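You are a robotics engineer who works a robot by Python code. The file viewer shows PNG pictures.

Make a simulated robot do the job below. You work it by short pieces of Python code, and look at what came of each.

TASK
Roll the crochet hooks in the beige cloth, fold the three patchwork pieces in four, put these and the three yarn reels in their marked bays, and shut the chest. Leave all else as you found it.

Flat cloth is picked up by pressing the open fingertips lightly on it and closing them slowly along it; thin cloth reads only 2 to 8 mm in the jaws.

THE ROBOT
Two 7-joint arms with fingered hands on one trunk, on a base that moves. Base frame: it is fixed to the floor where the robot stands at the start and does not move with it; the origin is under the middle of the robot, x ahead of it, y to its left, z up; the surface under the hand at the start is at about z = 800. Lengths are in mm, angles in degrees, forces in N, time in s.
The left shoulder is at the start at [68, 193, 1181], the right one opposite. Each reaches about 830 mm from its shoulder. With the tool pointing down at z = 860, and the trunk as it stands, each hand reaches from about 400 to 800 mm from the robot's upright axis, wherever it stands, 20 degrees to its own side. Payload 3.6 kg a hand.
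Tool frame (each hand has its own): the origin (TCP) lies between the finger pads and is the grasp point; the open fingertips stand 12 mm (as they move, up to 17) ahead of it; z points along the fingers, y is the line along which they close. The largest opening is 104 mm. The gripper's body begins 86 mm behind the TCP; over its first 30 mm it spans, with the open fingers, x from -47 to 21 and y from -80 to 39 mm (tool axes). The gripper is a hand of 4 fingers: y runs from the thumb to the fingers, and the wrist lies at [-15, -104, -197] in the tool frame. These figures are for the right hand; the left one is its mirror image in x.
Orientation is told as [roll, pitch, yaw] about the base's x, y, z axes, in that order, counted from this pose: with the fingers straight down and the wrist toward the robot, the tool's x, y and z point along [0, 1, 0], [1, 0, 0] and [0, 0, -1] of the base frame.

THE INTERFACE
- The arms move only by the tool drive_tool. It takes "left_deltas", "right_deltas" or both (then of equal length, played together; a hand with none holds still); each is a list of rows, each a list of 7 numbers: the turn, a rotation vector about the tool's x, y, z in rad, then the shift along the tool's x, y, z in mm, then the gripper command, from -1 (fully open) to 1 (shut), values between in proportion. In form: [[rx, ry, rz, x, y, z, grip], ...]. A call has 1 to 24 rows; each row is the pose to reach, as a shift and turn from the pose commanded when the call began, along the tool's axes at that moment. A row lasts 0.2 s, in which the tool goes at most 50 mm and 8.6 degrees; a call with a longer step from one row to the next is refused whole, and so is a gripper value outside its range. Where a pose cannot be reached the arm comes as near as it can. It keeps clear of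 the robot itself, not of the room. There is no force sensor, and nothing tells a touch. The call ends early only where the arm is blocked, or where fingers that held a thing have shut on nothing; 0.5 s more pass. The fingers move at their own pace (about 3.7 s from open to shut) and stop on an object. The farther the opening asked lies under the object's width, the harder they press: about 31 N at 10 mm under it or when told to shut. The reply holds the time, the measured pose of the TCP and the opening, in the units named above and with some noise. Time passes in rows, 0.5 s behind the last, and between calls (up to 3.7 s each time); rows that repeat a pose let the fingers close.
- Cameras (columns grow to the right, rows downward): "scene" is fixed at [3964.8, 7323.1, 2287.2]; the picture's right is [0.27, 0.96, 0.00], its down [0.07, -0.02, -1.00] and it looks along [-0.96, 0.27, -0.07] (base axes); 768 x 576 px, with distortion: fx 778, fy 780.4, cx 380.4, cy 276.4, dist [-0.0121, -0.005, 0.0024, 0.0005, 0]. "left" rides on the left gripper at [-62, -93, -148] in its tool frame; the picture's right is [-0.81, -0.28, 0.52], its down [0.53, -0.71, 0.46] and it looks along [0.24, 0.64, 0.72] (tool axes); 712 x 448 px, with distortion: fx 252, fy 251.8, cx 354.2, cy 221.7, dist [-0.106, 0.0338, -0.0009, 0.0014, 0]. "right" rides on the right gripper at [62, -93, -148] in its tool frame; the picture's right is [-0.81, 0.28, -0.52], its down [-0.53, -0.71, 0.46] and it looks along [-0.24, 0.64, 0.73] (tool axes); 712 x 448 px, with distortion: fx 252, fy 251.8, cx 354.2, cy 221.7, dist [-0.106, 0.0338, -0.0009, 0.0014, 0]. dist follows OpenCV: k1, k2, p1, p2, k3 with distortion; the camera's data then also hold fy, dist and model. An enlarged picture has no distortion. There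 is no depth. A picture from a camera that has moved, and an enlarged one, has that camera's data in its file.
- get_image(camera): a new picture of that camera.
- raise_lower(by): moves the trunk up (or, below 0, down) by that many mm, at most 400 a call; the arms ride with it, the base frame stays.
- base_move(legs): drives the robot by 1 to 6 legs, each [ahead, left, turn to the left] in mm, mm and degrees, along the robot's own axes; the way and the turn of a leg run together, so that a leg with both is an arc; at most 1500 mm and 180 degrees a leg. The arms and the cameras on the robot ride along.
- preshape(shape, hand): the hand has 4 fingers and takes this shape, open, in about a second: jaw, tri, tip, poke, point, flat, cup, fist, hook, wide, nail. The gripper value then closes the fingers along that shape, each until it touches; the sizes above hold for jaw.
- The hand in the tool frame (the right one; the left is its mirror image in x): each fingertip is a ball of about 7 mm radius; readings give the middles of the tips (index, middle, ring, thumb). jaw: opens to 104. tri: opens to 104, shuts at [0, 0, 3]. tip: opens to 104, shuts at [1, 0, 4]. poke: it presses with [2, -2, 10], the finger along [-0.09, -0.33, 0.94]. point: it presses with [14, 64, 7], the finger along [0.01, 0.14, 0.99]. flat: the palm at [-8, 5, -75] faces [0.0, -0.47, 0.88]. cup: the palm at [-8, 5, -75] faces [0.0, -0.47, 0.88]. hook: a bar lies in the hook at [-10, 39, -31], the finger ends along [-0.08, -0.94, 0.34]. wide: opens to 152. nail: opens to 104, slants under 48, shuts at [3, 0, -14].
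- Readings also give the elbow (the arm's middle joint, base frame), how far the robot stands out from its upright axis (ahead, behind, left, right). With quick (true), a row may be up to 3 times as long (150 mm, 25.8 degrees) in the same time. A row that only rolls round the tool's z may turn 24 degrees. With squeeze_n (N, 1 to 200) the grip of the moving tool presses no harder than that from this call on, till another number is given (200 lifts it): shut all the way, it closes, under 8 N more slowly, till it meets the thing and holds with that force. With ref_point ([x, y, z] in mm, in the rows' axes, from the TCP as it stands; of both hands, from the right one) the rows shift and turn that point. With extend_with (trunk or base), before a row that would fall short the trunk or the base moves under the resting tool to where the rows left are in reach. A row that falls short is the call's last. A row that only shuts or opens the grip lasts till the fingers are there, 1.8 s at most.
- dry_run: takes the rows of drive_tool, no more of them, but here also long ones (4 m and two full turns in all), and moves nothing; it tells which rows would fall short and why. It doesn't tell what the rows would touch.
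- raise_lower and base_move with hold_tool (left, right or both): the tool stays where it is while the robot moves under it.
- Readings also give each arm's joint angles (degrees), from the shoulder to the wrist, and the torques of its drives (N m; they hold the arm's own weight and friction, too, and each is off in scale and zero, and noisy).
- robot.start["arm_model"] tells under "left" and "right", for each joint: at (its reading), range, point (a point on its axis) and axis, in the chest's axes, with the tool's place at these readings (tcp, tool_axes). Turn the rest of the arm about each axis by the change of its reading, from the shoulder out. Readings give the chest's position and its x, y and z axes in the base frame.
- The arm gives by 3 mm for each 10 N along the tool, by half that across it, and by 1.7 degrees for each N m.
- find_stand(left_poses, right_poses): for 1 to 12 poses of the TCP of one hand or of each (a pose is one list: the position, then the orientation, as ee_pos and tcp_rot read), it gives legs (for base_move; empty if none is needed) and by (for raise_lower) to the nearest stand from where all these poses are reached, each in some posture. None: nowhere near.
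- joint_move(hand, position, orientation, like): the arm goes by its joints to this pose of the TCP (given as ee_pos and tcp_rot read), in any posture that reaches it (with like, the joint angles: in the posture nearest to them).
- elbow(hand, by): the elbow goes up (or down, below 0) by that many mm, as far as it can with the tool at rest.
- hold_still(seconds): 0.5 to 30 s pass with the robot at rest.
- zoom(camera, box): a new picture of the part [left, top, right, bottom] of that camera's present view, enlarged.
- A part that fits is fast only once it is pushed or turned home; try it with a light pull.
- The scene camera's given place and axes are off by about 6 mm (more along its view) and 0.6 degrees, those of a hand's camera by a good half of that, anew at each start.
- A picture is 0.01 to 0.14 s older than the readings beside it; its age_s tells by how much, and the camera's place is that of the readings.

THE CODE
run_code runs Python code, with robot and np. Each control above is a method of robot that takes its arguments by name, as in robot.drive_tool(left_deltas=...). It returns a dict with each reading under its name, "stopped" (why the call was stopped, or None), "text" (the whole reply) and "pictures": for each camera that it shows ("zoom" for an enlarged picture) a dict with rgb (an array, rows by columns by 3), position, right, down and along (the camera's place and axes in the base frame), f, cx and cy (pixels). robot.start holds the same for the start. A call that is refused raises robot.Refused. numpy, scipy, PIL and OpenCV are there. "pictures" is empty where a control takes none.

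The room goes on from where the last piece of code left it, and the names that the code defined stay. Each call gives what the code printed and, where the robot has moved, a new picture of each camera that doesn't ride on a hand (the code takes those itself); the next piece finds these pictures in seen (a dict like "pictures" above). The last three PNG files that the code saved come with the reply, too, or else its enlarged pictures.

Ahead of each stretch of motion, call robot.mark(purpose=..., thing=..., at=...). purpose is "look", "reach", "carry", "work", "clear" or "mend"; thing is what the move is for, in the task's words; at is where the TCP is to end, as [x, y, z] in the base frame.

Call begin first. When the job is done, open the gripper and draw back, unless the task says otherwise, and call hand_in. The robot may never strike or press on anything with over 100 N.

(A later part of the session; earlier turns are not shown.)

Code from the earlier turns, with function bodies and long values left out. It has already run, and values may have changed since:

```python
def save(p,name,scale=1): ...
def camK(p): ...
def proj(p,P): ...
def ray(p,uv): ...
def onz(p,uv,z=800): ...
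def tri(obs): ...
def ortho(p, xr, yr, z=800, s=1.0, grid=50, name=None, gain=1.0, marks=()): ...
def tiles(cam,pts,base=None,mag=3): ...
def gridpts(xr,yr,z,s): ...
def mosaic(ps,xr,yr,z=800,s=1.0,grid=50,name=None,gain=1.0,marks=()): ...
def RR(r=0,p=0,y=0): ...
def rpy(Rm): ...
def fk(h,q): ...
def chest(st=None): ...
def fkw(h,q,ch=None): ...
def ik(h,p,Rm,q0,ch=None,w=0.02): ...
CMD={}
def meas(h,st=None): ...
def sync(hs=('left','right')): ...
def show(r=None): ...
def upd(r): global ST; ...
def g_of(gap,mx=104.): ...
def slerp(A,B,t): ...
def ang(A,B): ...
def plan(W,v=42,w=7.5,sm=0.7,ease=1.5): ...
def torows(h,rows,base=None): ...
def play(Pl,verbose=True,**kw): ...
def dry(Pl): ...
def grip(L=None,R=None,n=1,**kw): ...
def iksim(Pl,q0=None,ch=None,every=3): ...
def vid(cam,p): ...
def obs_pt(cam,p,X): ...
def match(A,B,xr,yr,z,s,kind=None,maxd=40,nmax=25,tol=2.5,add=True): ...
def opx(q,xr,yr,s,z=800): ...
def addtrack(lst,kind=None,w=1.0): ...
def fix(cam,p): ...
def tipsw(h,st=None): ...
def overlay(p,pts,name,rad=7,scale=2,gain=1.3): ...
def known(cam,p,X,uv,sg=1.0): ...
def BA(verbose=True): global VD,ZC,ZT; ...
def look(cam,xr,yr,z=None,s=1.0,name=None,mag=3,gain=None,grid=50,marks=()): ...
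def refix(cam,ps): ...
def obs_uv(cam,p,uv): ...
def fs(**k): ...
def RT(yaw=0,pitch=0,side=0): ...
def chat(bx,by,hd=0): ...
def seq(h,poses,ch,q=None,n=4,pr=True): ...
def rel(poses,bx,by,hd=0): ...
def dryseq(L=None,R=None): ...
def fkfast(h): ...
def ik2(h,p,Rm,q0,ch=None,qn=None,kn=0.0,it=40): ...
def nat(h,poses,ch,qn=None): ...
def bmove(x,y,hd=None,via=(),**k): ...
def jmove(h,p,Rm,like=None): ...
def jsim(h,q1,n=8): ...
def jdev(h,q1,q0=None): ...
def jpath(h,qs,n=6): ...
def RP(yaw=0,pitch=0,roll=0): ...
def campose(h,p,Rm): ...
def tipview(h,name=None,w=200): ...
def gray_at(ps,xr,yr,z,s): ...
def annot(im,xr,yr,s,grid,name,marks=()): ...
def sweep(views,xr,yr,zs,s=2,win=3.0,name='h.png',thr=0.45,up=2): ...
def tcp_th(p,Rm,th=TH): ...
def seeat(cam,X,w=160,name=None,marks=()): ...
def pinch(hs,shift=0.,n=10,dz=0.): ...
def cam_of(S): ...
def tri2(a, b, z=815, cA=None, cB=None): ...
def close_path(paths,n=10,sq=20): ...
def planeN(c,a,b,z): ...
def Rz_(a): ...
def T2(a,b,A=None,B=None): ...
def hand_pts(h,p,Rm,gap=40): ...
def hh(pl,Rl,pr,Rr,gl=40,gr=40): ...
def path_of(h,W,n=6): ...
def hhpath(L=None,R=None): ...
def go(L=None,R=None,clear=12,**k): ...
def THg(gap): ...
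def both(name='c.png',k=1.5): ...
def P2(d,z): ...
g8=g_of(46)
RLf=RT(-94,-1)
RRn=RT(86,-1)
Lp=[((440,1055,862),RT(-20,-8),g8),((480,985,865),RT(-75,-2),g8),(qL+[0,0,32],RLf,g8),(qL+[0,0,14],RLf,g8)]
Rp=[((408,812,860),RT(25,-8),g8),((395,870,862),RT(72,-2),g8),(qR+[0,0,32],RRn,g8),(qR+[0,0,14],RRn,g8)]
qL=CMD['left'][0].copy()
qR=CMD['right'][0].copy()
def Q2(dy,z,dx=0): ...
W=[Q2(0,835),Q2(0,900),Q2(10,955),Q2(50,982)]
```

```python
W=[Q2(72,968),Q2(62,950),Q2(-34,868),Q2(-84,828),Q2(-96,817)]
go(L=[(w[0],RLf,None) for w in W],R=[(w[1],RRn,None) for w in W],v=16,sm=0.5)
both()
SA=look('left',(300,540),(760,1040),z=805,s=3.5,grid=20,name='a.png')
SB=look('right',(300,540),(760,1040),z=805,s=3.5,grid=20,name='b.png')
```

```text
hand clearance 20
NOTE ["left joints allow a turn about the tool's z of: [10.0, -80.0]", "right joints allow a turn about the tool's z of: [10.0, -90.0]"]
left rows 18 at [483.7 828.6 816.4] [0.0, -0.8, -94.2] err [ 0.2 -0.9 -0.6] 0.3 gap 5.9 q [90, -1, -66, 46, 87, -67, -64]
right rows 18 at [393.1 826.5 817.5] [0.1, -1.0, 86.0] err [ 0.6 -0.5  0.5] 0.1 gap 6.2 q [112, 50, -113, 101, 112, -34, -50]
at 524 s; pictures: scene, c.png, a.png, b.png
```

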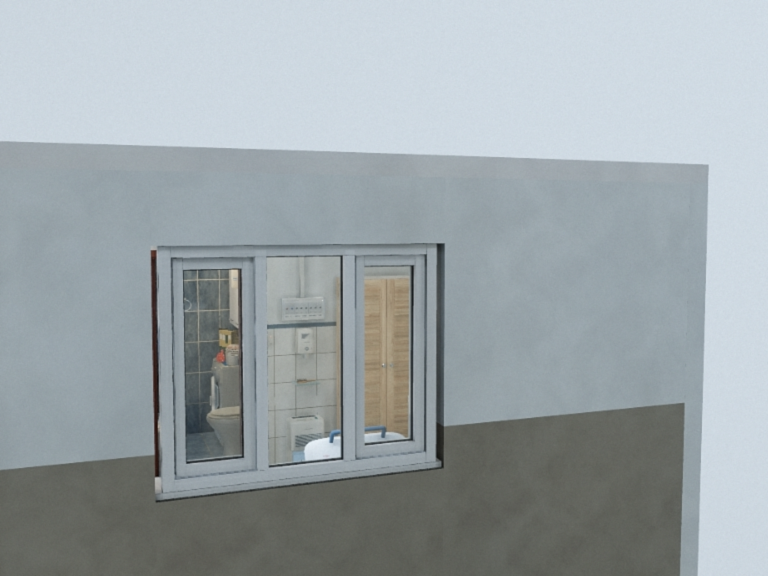

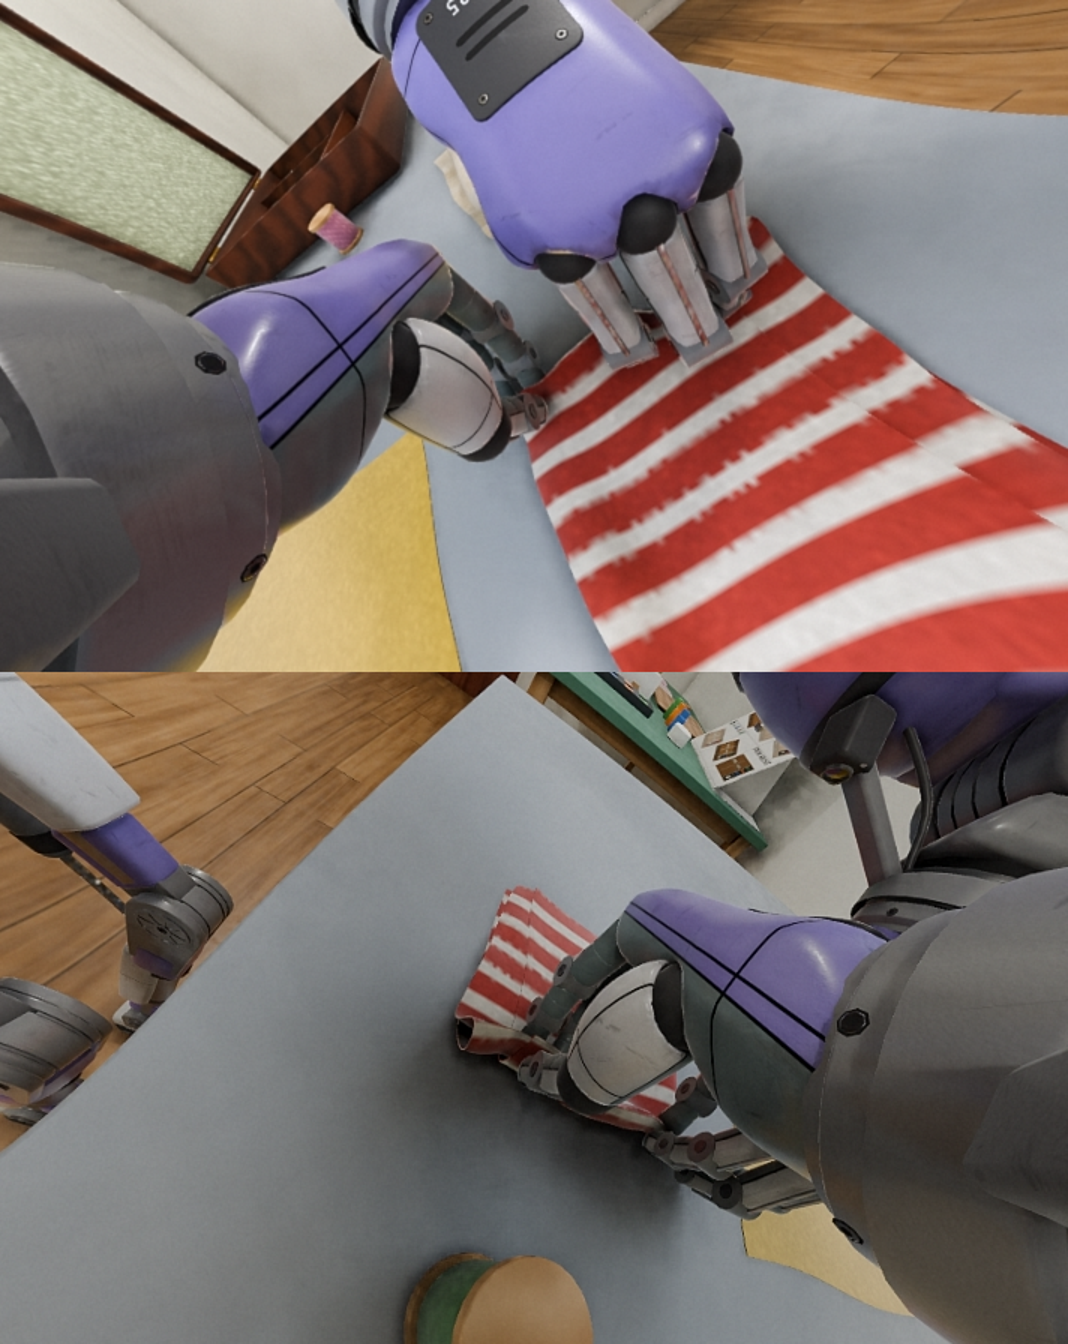

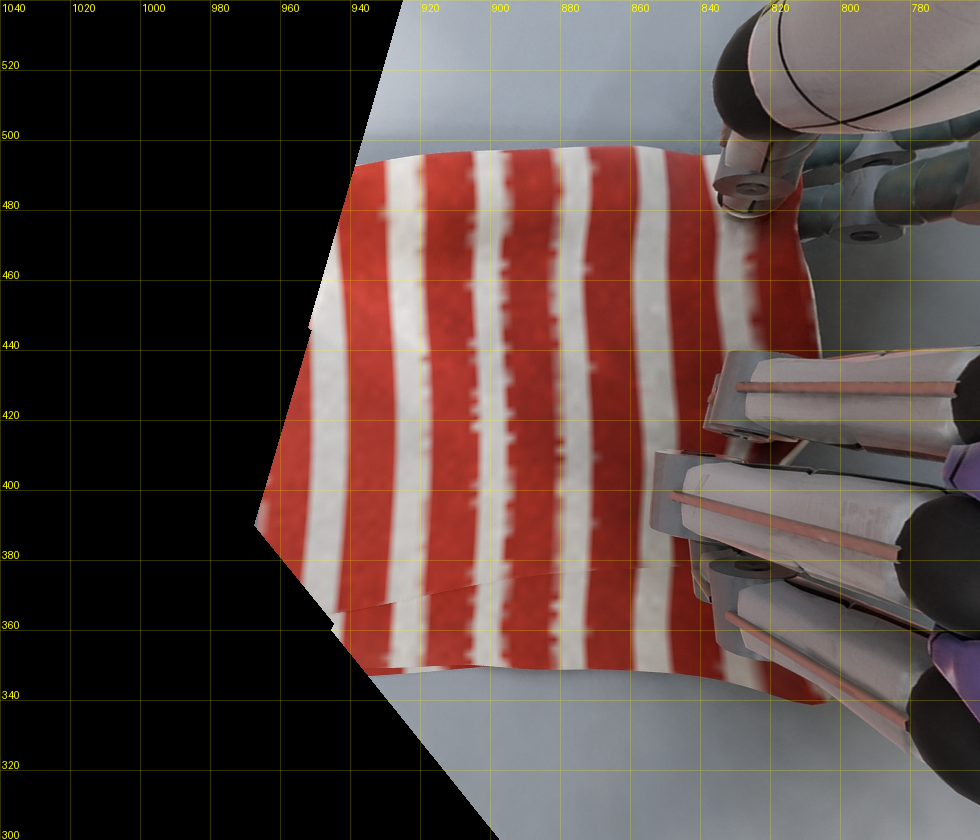

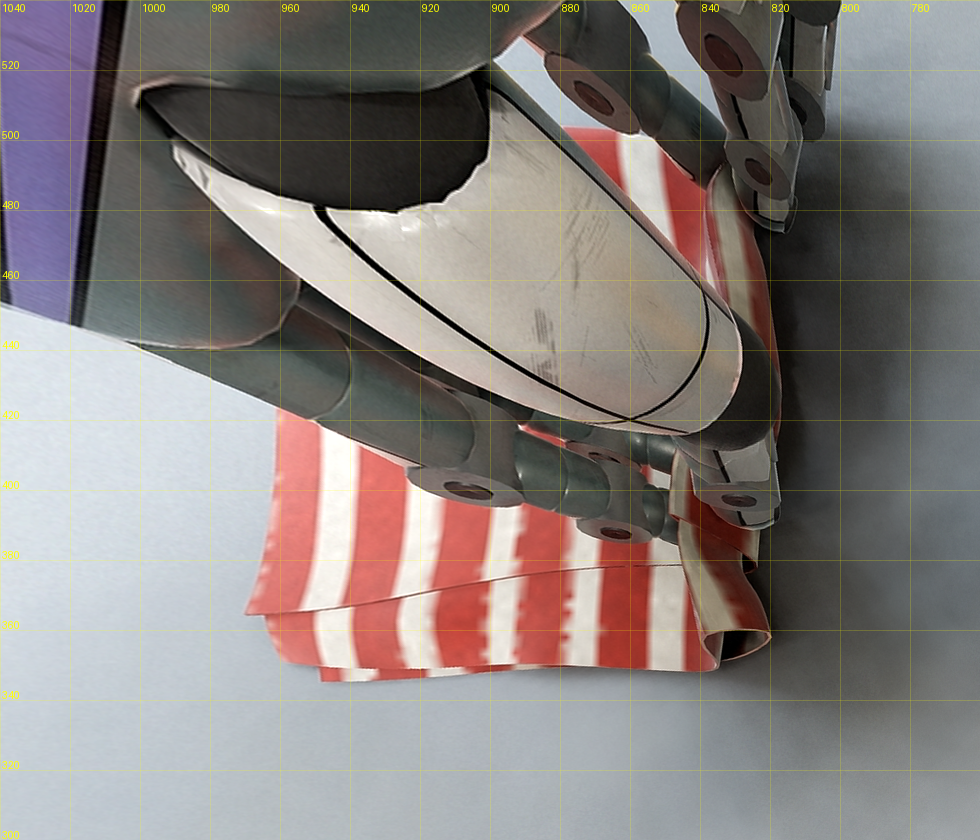

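```python
robot.mark(purpose='clear',thing='striped patchwork piece',at=[483,808,860])
g9=g_of(22)
grip(L=g9,R=g9)
W=[Q2(-112,822),Q2(-122,834),Q2(-118,875)]
go(L=[(w[0],RLf,None) for w in W],R=[(w[1],RRn,None) for w in W],v=10)
robot.mark(purpose='reach',thing='yellow patchwork piece',at=[590,1080,900])
g6=g_of(44)
Lp=[((500,900,915),RT(-70,0),g6),((500,1040,930),RT(-10,8),g6),((490,1075,930),RT(3,12),g6)]
Rp=[((400,790,905),RT(60,0),g6),((470,790,930),RT(12,8),g6),((505,805,930),RT(3,12),g6)]
go(L=Lp,R=Rp,test=True)
```

```text
NOTE ["left joints allow a turn about the tool's z of: [10.0, -80.0]", "right joints allow a turn about the tool's z of: [10.0, -90.0]"]
left rows 1 at [483.9 828.5 816.6] [0.1, -0.9, -94.2] err [ 0.4 -1.  -0.4] 0.2 gap 22.7 q [90, -1, -66, 46, 87, -67, -64]
right rows 1 at [392.8 826.5 816.7] [0.1, -0.9, 86.0] err [ 0.3 -0.5 -0.3] 0.1 gap 23.0 q [112, 50, -113, 101, 112, -34, -50]
hand clearance 20
NOTE ["left joints allow a turn about the tool's z of: [20.0, -80.0]", "right joints allow a turn about the tool's z of: [20.0, -90.0]"]
left rows 9 at [483.9 806.1 874.4] [0.1, -0.8, -94.2] err [ 0.4 -1.4 -0.6] 0.3 gap 22.7 q [100, 0, -77, 50, 99, -65, -57]
right rows 9 at [392.6 803.8 874.8] [0.0, -0.9, 86.0] err [ 0.1 -1.2 -0.2] 0.1 gap 22.7 q [119, 56, -112, 106, 115, -40, -50]
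hand clearance 19
rows 15
every row is in reach
left fingertips at the last pose, as now bent (base frame): [[508.0, 1069.0, 922.0], [507.0, 1086.0, 922.0], [508.0, 1103.0, 926.0], [471.0, 1073.0, 931.0]]
right fingertips at the last pose, as now bent (base frame): [[522.0, 811.0, 922.0], [523.0, 794.0, 922.0], [524.0, 777.0, 926.0], [485.0, 803.0, 931.0]]
at 527 s; pictures: scene
```

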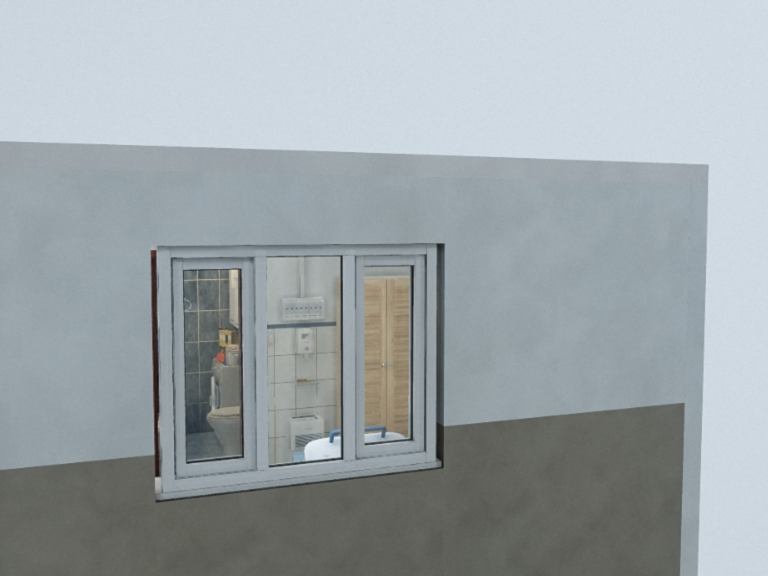

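```python
go(L=Lp,R=Rp,v=32)
SA=look('left',(310,540),(770,1020),z=806,s=4,grid=20,name='a.png')
SB=look('right',(310,540),(770,1020),z=806,s=4,grid=20,name='b.png')
H=sweep([SA,SB],(330,520),(790,990),np.arange(796,836,1.0),s=2,win=4.0)
```

```text
hand clearance 19
NOTE ["left joints allow a turn about the tool's z of: [110.0, -110.0]", "right joints allow a turn about the tool's z of: [110.0, -110.0]"]
left rows 15 at [ 489.8 1074.2  930. ] [0.2, 11.9, 3.1] err [-0.2 -0.8  0. ] 0.2 gap 43.5 q [109, 39, -84, 96, 62, -78, 58]
right rows 15 at [504.9 804.  929.7] [0.0, 12.2, 3.2] err [-0.1 -1.  -0.3] 0.3 gap 42.9 q [132, 38, -117, 96, 76, -59, 65]
at 531 s; pictures: scene, a.png, b.png, h.png
```

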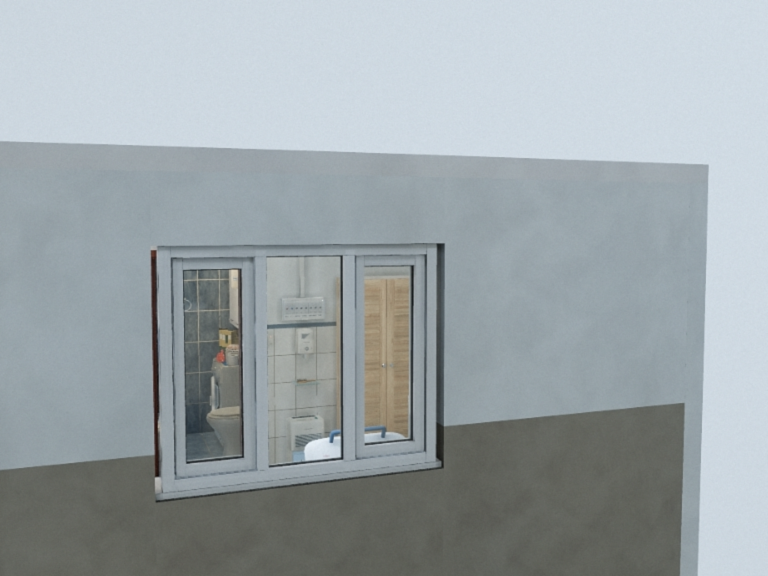

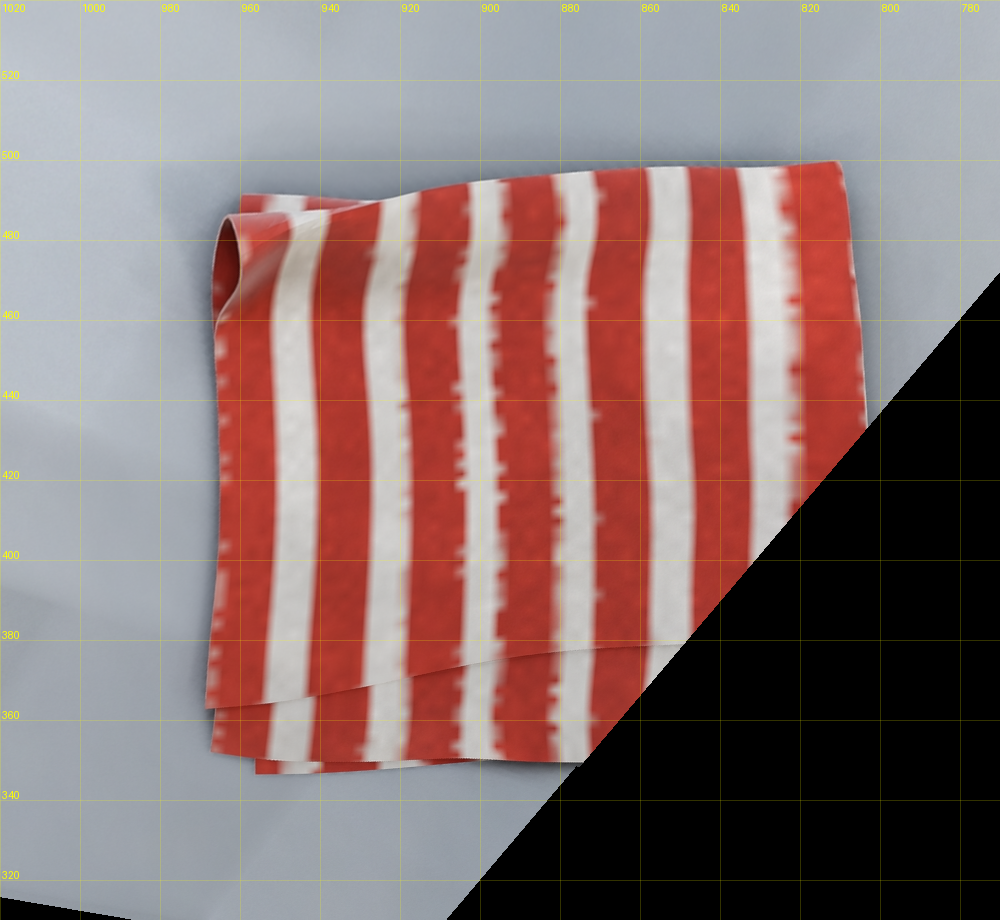

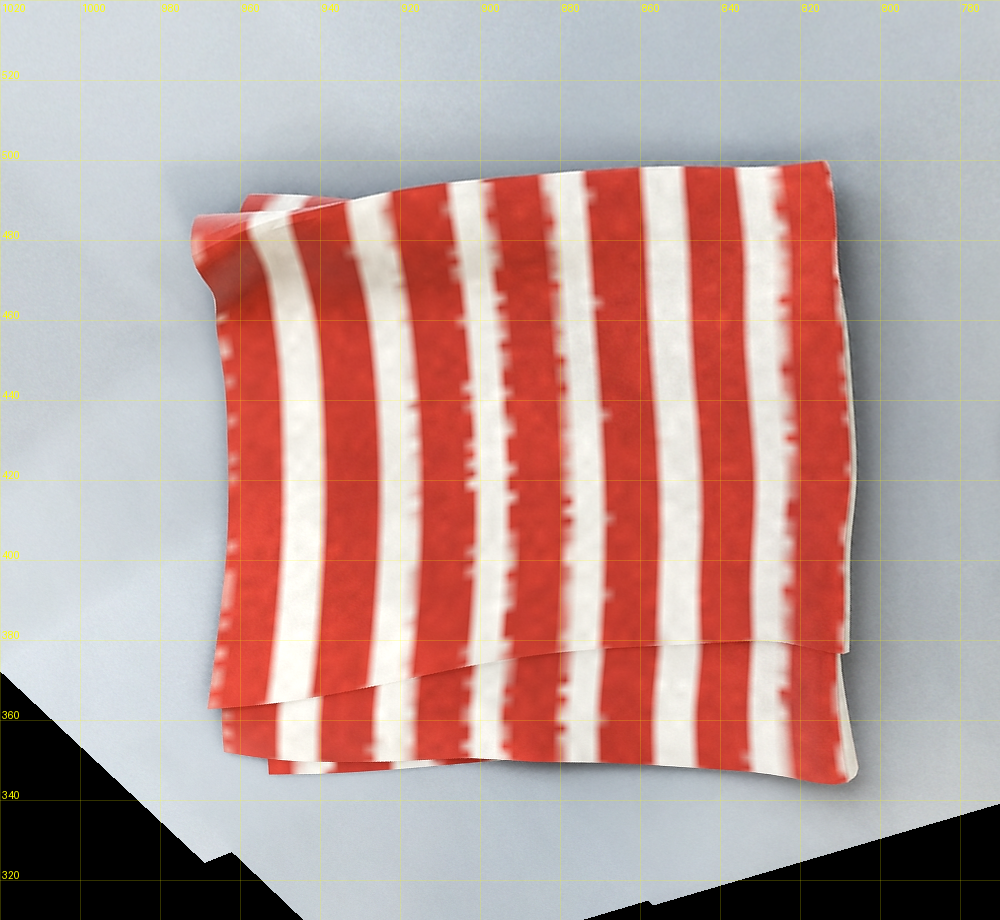

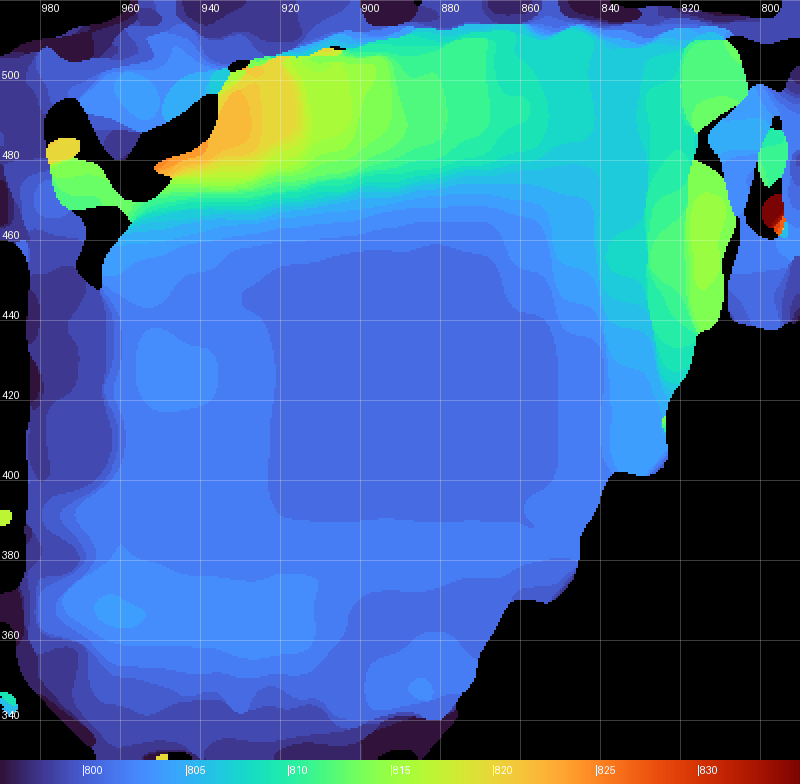

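```python
robot.mark(purpose='reach',thing='yellow patchwork piece',at=[690,1082,890])
bmove(65,915,3.2)
go(L=[((688,1082,900),RT(3,5),g6)],R=[((706,808,900),RT(3,5),g6)],v=25)
SA=look('left',(510,900),(740,1150),z=802,s=2.5,grid=20,name='a.png')
SB=look('right',(510,900),(740,1150),z=802,s=2.5,grid=20,name='b.png')
```

```text
t 532.5 stopped None base [67.0, 910.0, 3.7] chest [120.5, 916.3, 1187.4] bow 27.4
  left [632.7, 1073.2, 929.8] [0.2, 11.9, 2.9] gap 43.5 jaw q [108.6, 38.8, -84.0, 95.8, 62.1, -77.6, 58.1] elb [374.0, 1298.0, 1142.0]
  right [647.3, 803.6, 929.6] [-0.1, 12.0, 2.7] gap 42.9 jaw q [131.9, 38.1, -116.7, 96.7, 75.8, -58.9, 65.4] elb [415.0, 569.0, 1231.0]
NOTE ["left joints allow a turn about the tool's z of: [90.0, -90.0]", "right joints allow a turn about the tool's z of: [90.0, -90.0]"]
left rows 5 at [ 688.1 1081.5  900.2] [0.0, 5.0, 2.7] err [ 0.1 -0.5  0.2] 0.3 gap 43.5 q [105, 35, -84, 86, 54, -68, 55]
right rows 5 at [705.5 808.1 900.7] [0.0, 5.0, 3.1] err [-0.5  0.1  0.7] 0.1 gap 42.9 q [125, 34, -116, 86, 68, -51, 65]
at 534 s; pictures: scene, a.png, b.png
```

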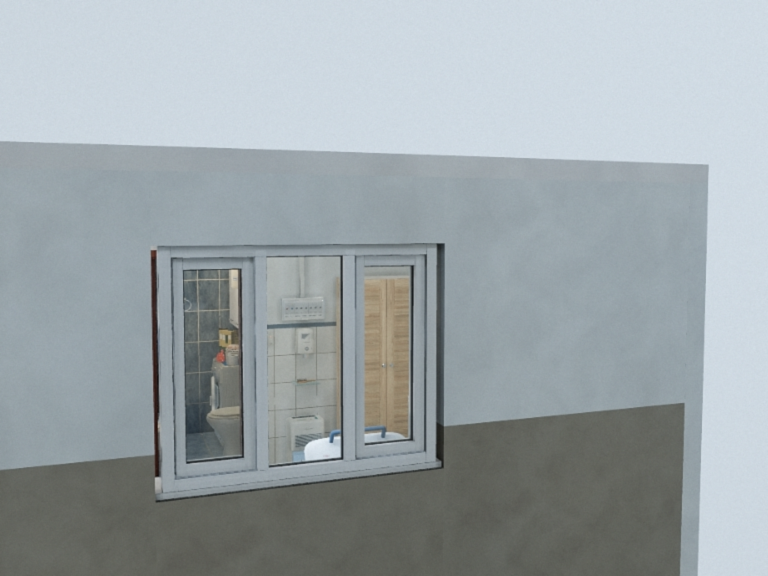

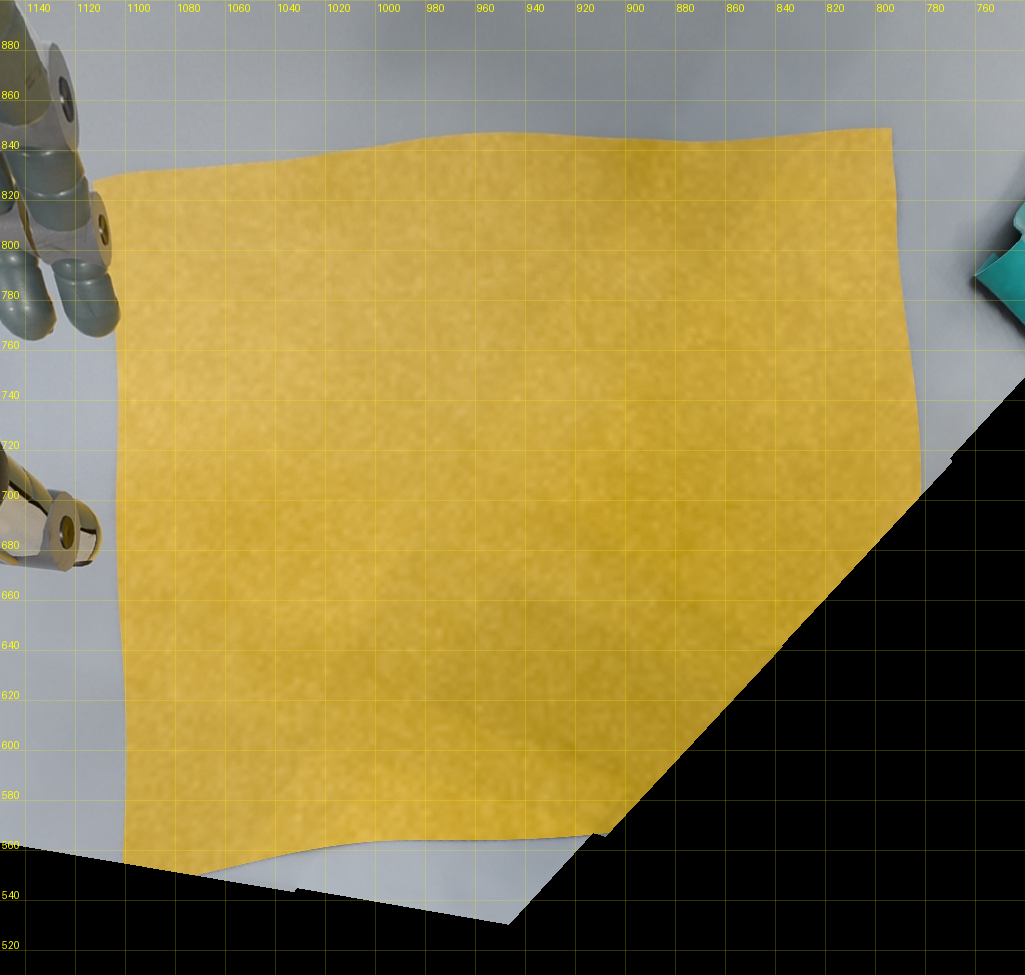

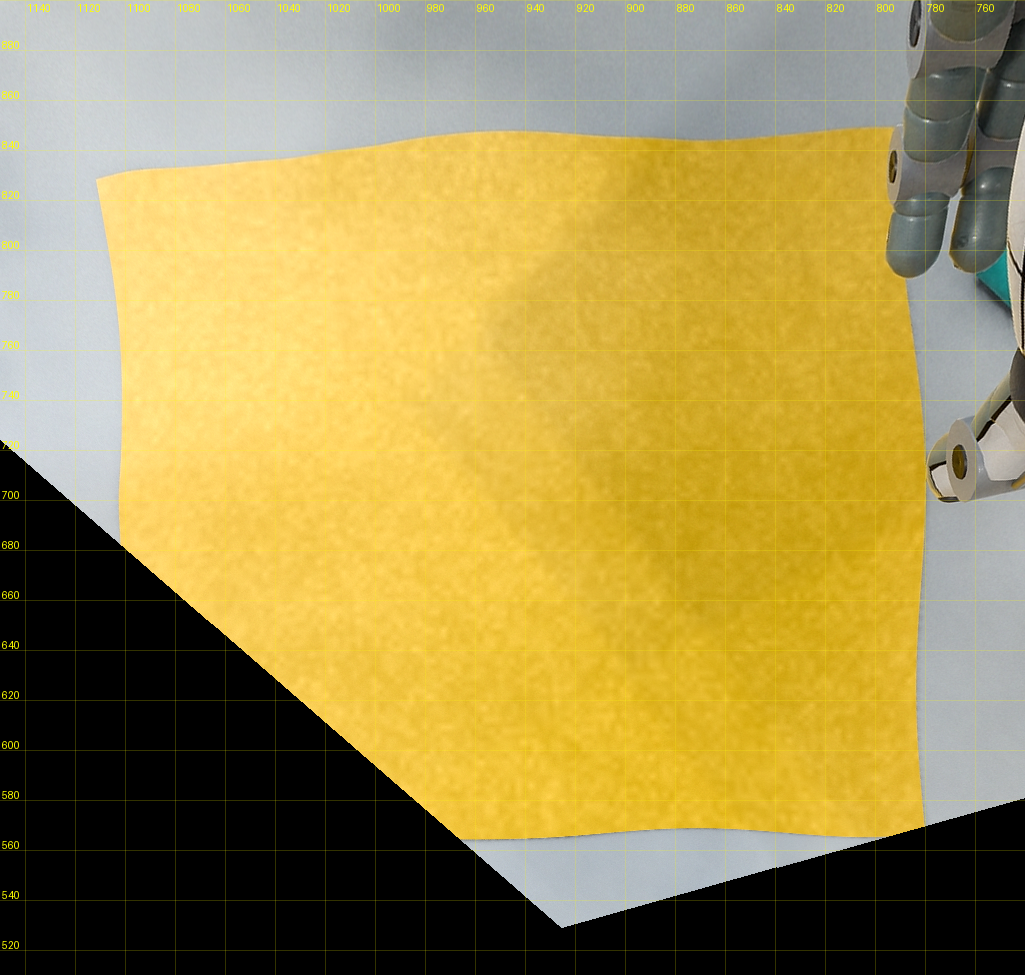

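```python
R3=RT(3.7,-1)
pL=np.array([693.,1081,809.4]); pR=np.array([712.5,808,809.4])
go(L=[(pL+[0,0,22],R3,None),(pL,R3,None)],R=[(pR+[0,0,22],R3,None),(pR,R3,None)],v=18)
robot.mark(purpose='work',thing='yellow patchwork piece',at=[660,1081,817])
close_path({'left':(None,None),'right':(None,None)},n=10,sq=20)
both()
SA=look('left',(530,880),(760,1130),z=802,s=2.5,grid=20,name='a.png')
```

```text
NOTE ["left joints allow a turn about the tool's z of: [40.0, -90.0]", "right joints allow a turn about the tool's z of: [90.0, -20.0]"]
left rows 7 at [ 692.4 1080.1  812.2] [0.0, -0.8, 3.3] err [-0.6 -0.9  2.8] 0.4 gap 44.0 q [96, 34, -88, 82, 39, -56, 64]
right rows 7 at [712.5 808.5 812.8] [0.3, -1.0, 3.5] err [0.  0.5 3.4] 0.4 gap 43.5 q [115, 31, -119, 82, 48, -42, 80]
left [692.7, 1081.2, 811.8] gap 0.0 [[-7.9, 3.0, 4.2], [9.9, 1.2, 3.5], [27.6, 0.4, -0.4], [0.0, 1.4, 1.8]]
right [713.0, 808.6, 812.3] gap 7.6 [[6.9, 11.0, 3.5], [-11.4, 11.6, 3.7], [-27.2, 6.1, -0.2], [2.0, -2.9, 0.4]]
at 541 s; pictures: scene, c.png, a.png
```

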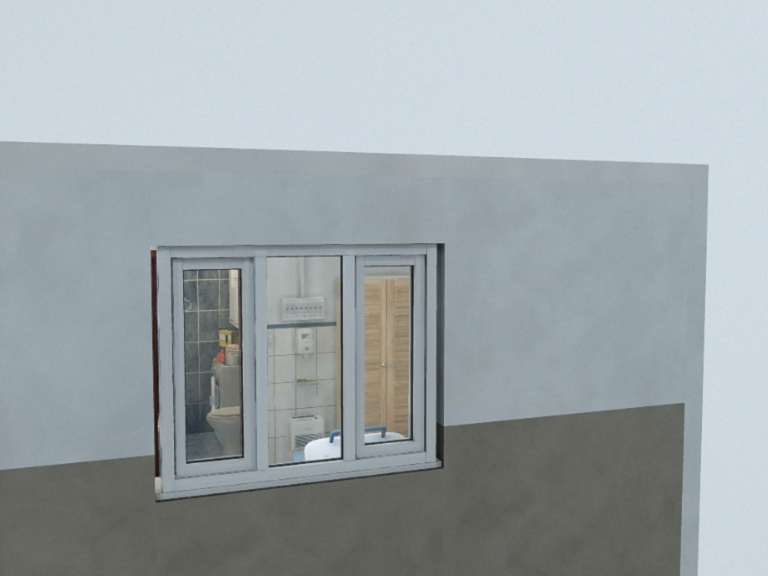

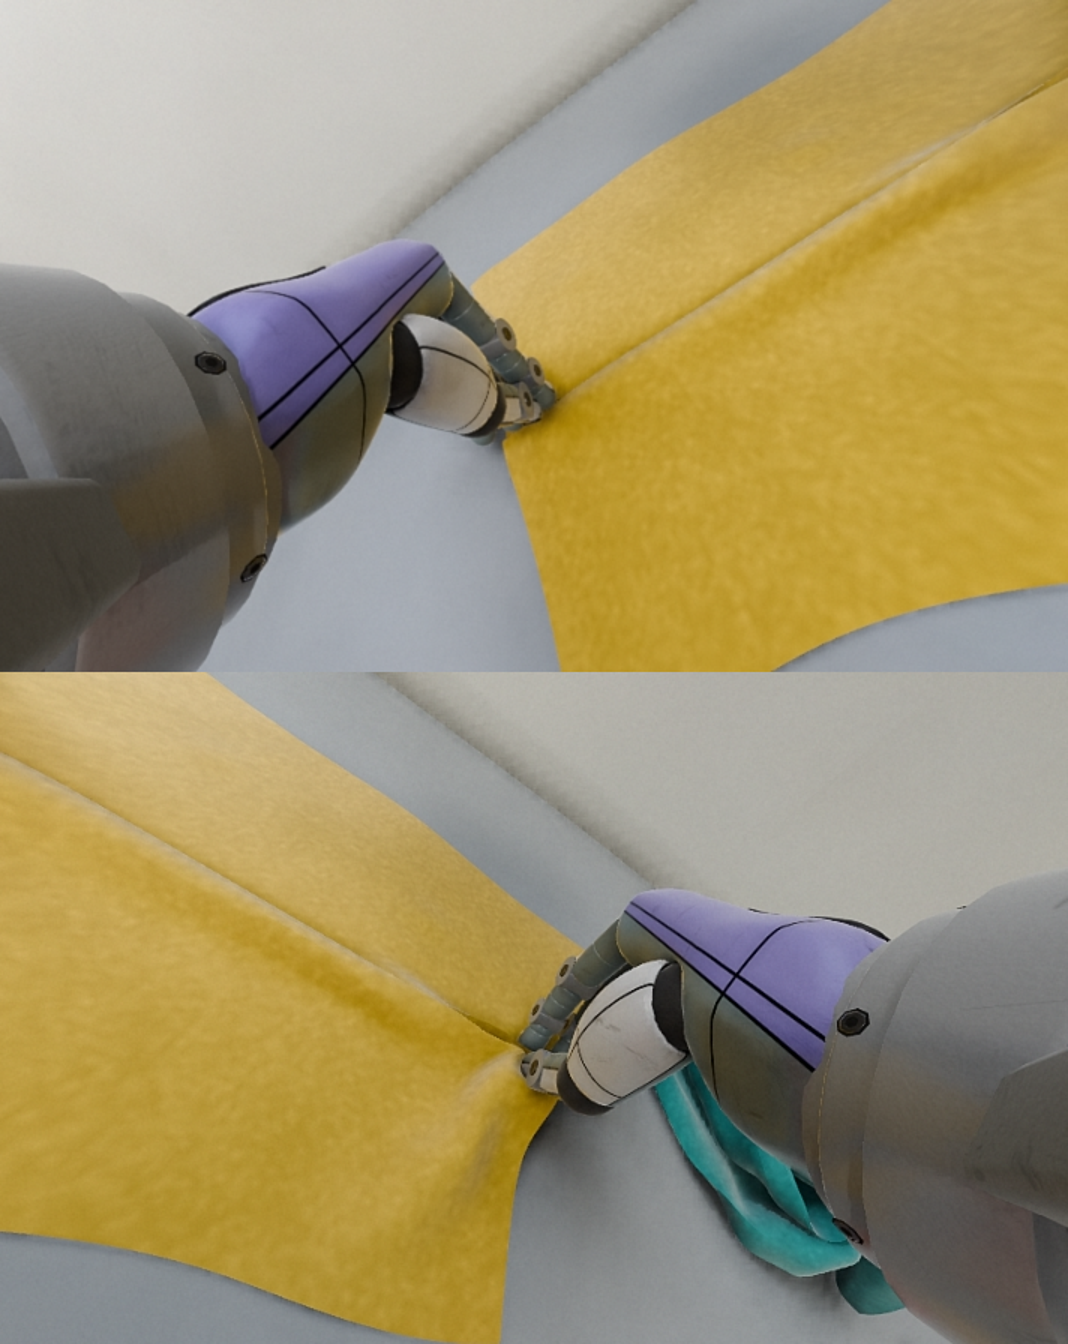

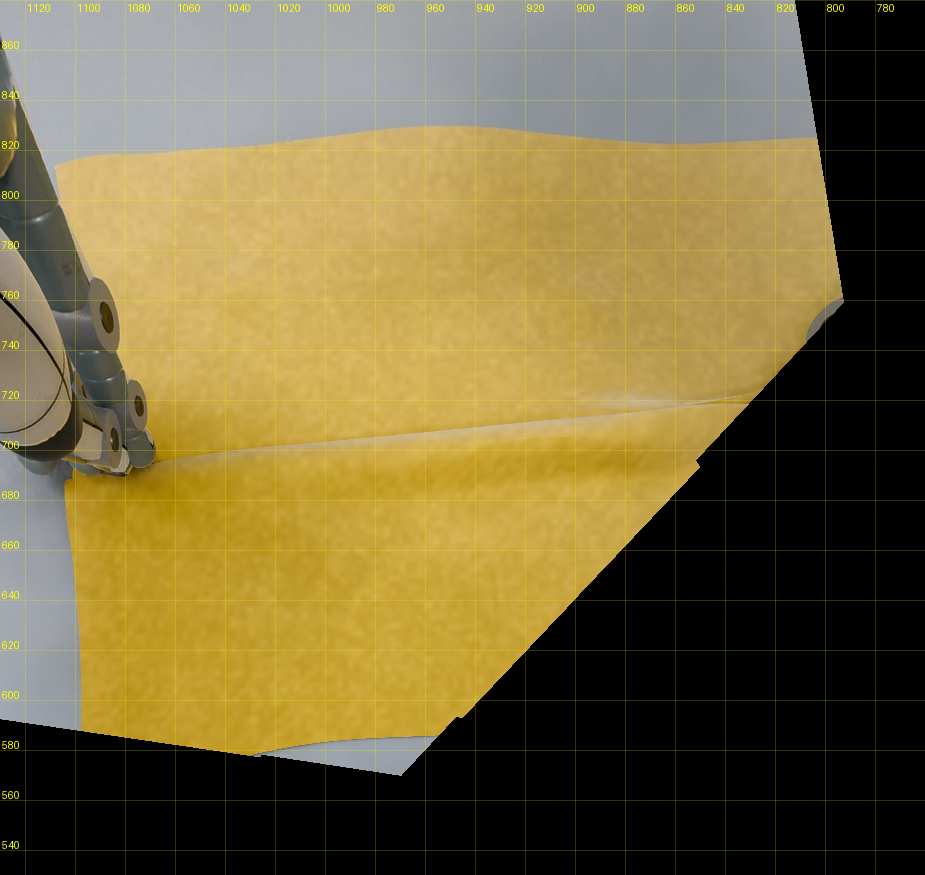

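```python
tipview('left',name='a.png',w=140); tipview('right',name='b.png',w=140)
SB=look('right',(530,880),(760,1130),z=802,s=2.5,grid=20,name='c.png')
```

```text
at 541 s; pictures: a.png, b.png, c.png
```

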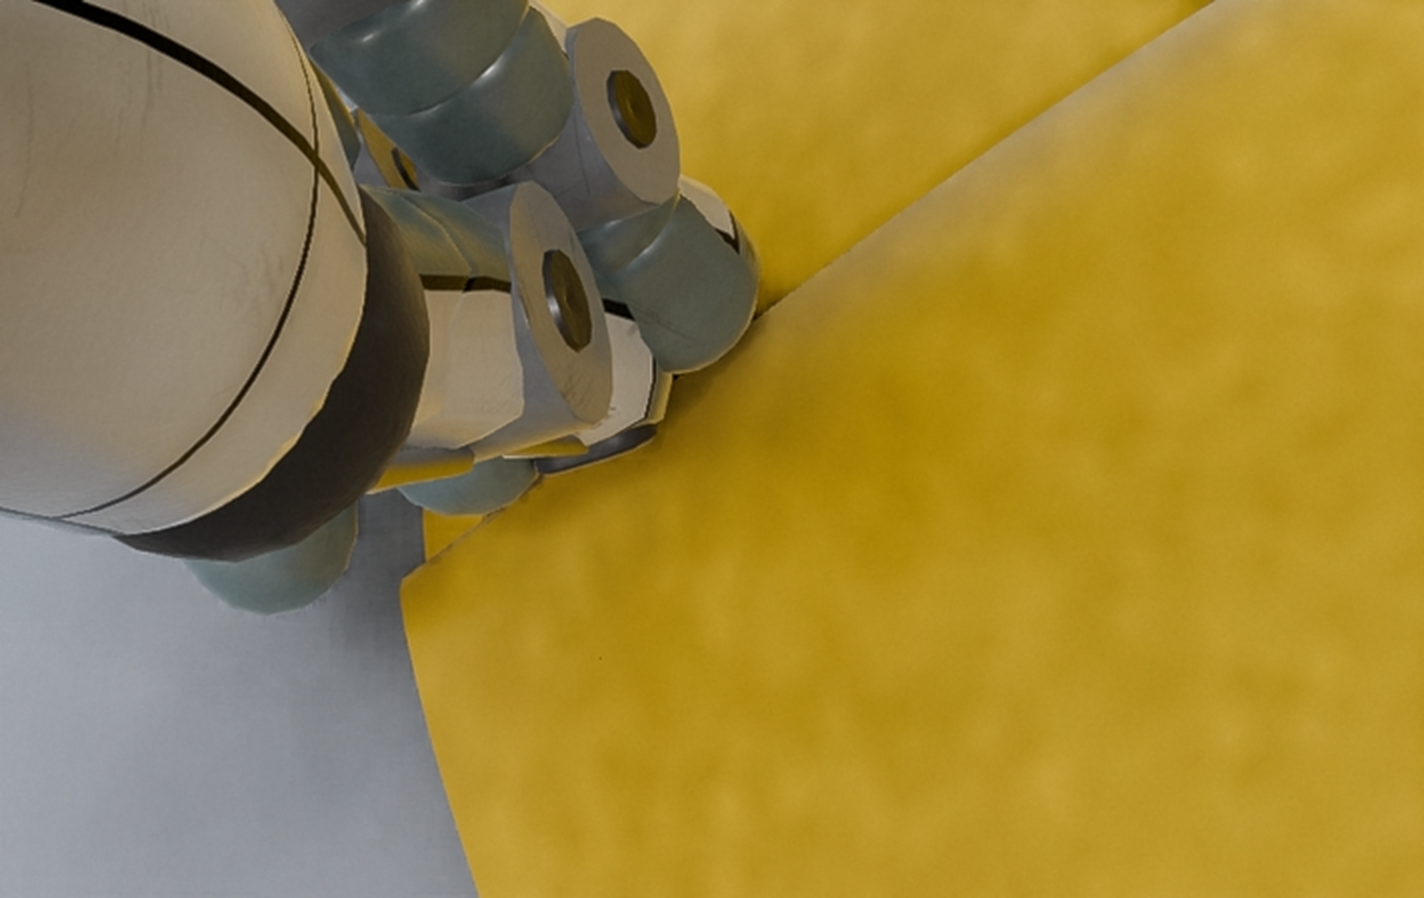

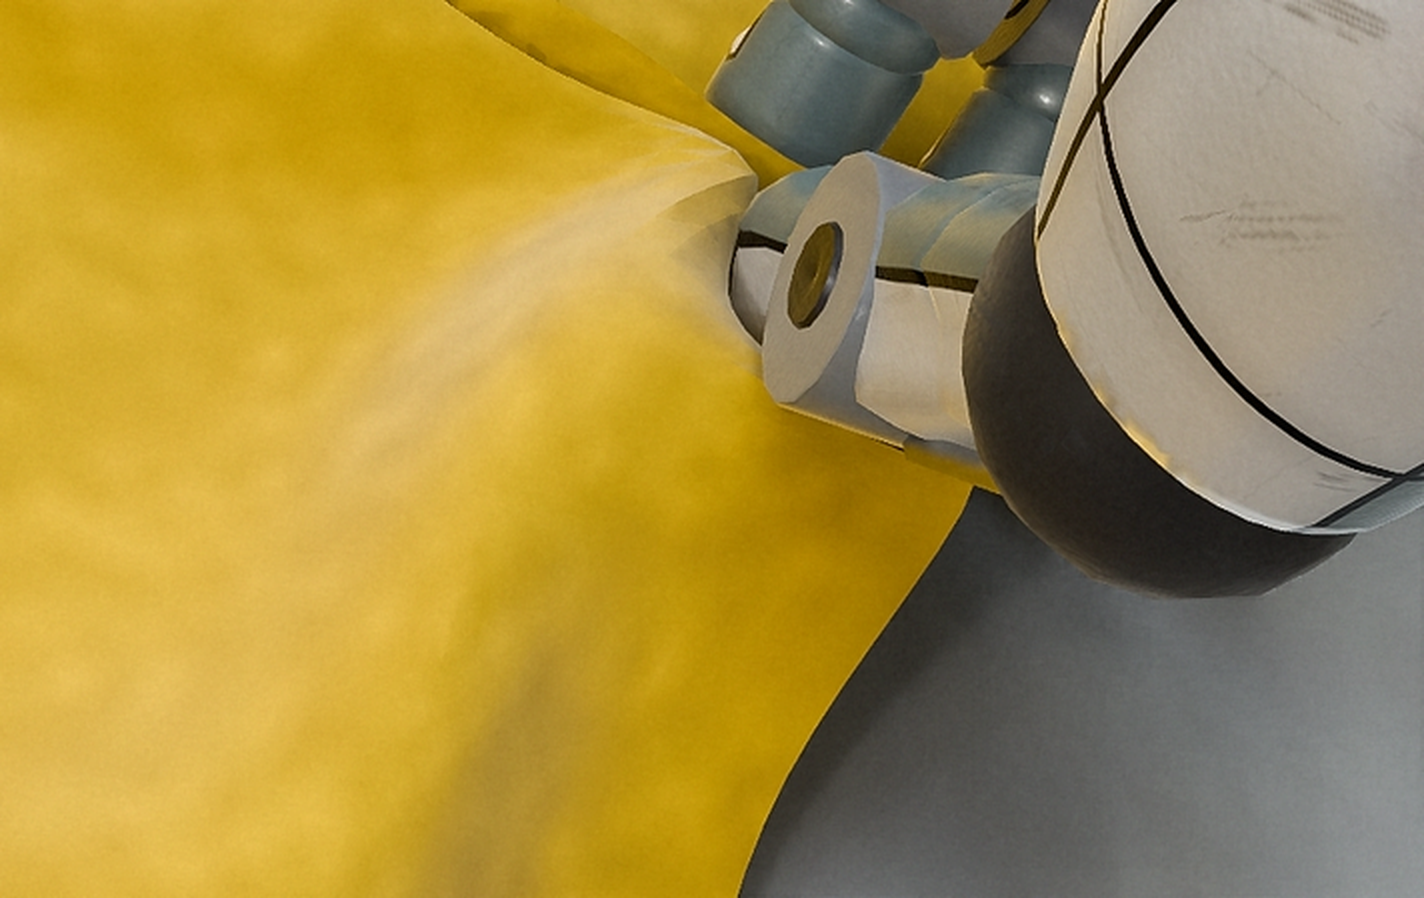

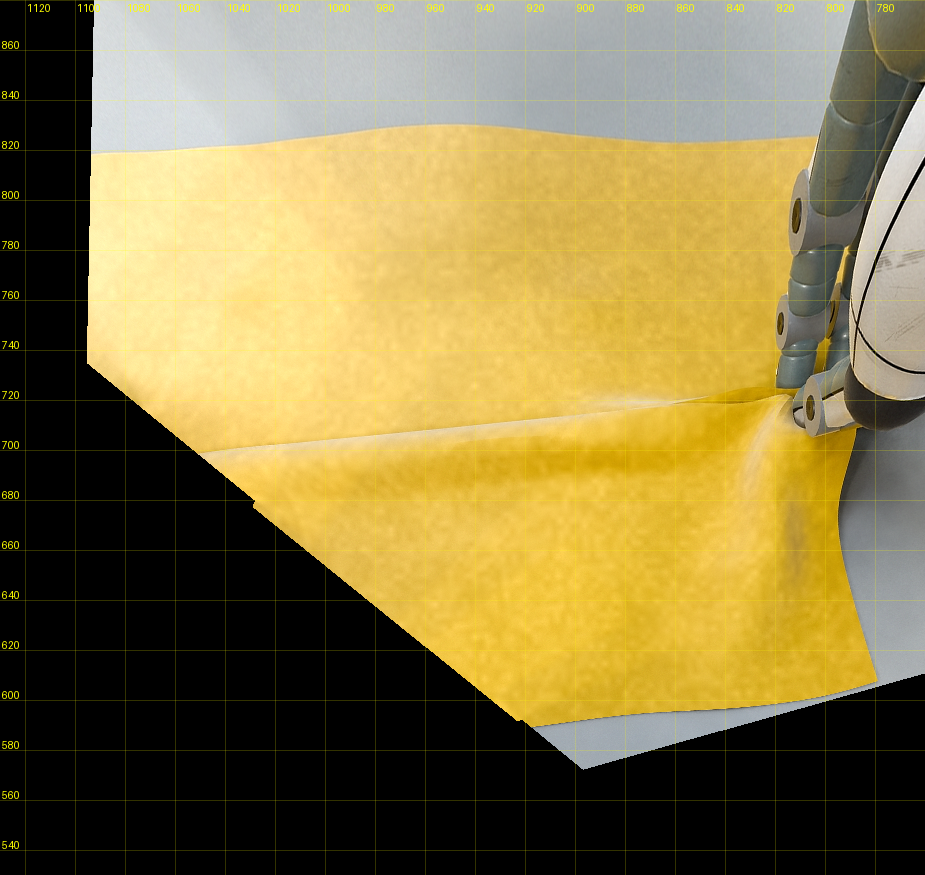

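```python
robot.mark(purpose='mend',thing='yellow patchwork piece',at=[694,1079,809])
go(L=[(pL+[1,0,24],R3,None)],v=10)
grip(L=g_of(42))
ZA=tipview('left',name='a.png',w=200)
SA=look('left',(620,780),(1000,1140),z=806,s=5,grid=10,name='b.png')
```

```text
NOTE ["left joints allow a turn about the tool's z of: [90.0, -90.0]"]
left rows 4 at [ 693.1 1081.2  834.3] [0.0, -1.0, 3.7] err [-0.9  0.2  0.9] 0.0 gap 0.0 q [98, 35, -87, 85, 40, -59, 64]
NOTE ["left joints allow a turn about the tool's z of: [90.0, -90.0]"]
left rows 1 at [ 693.1 1081.   834. ] [0.0, -1.0, 3.7] err [-0.9  0.   0.6] 0.0 gap 41.9 q [98, 35, -87, 85, 40, -59, 64]
at 544 s; pictures: scene, a.png, b.png
```

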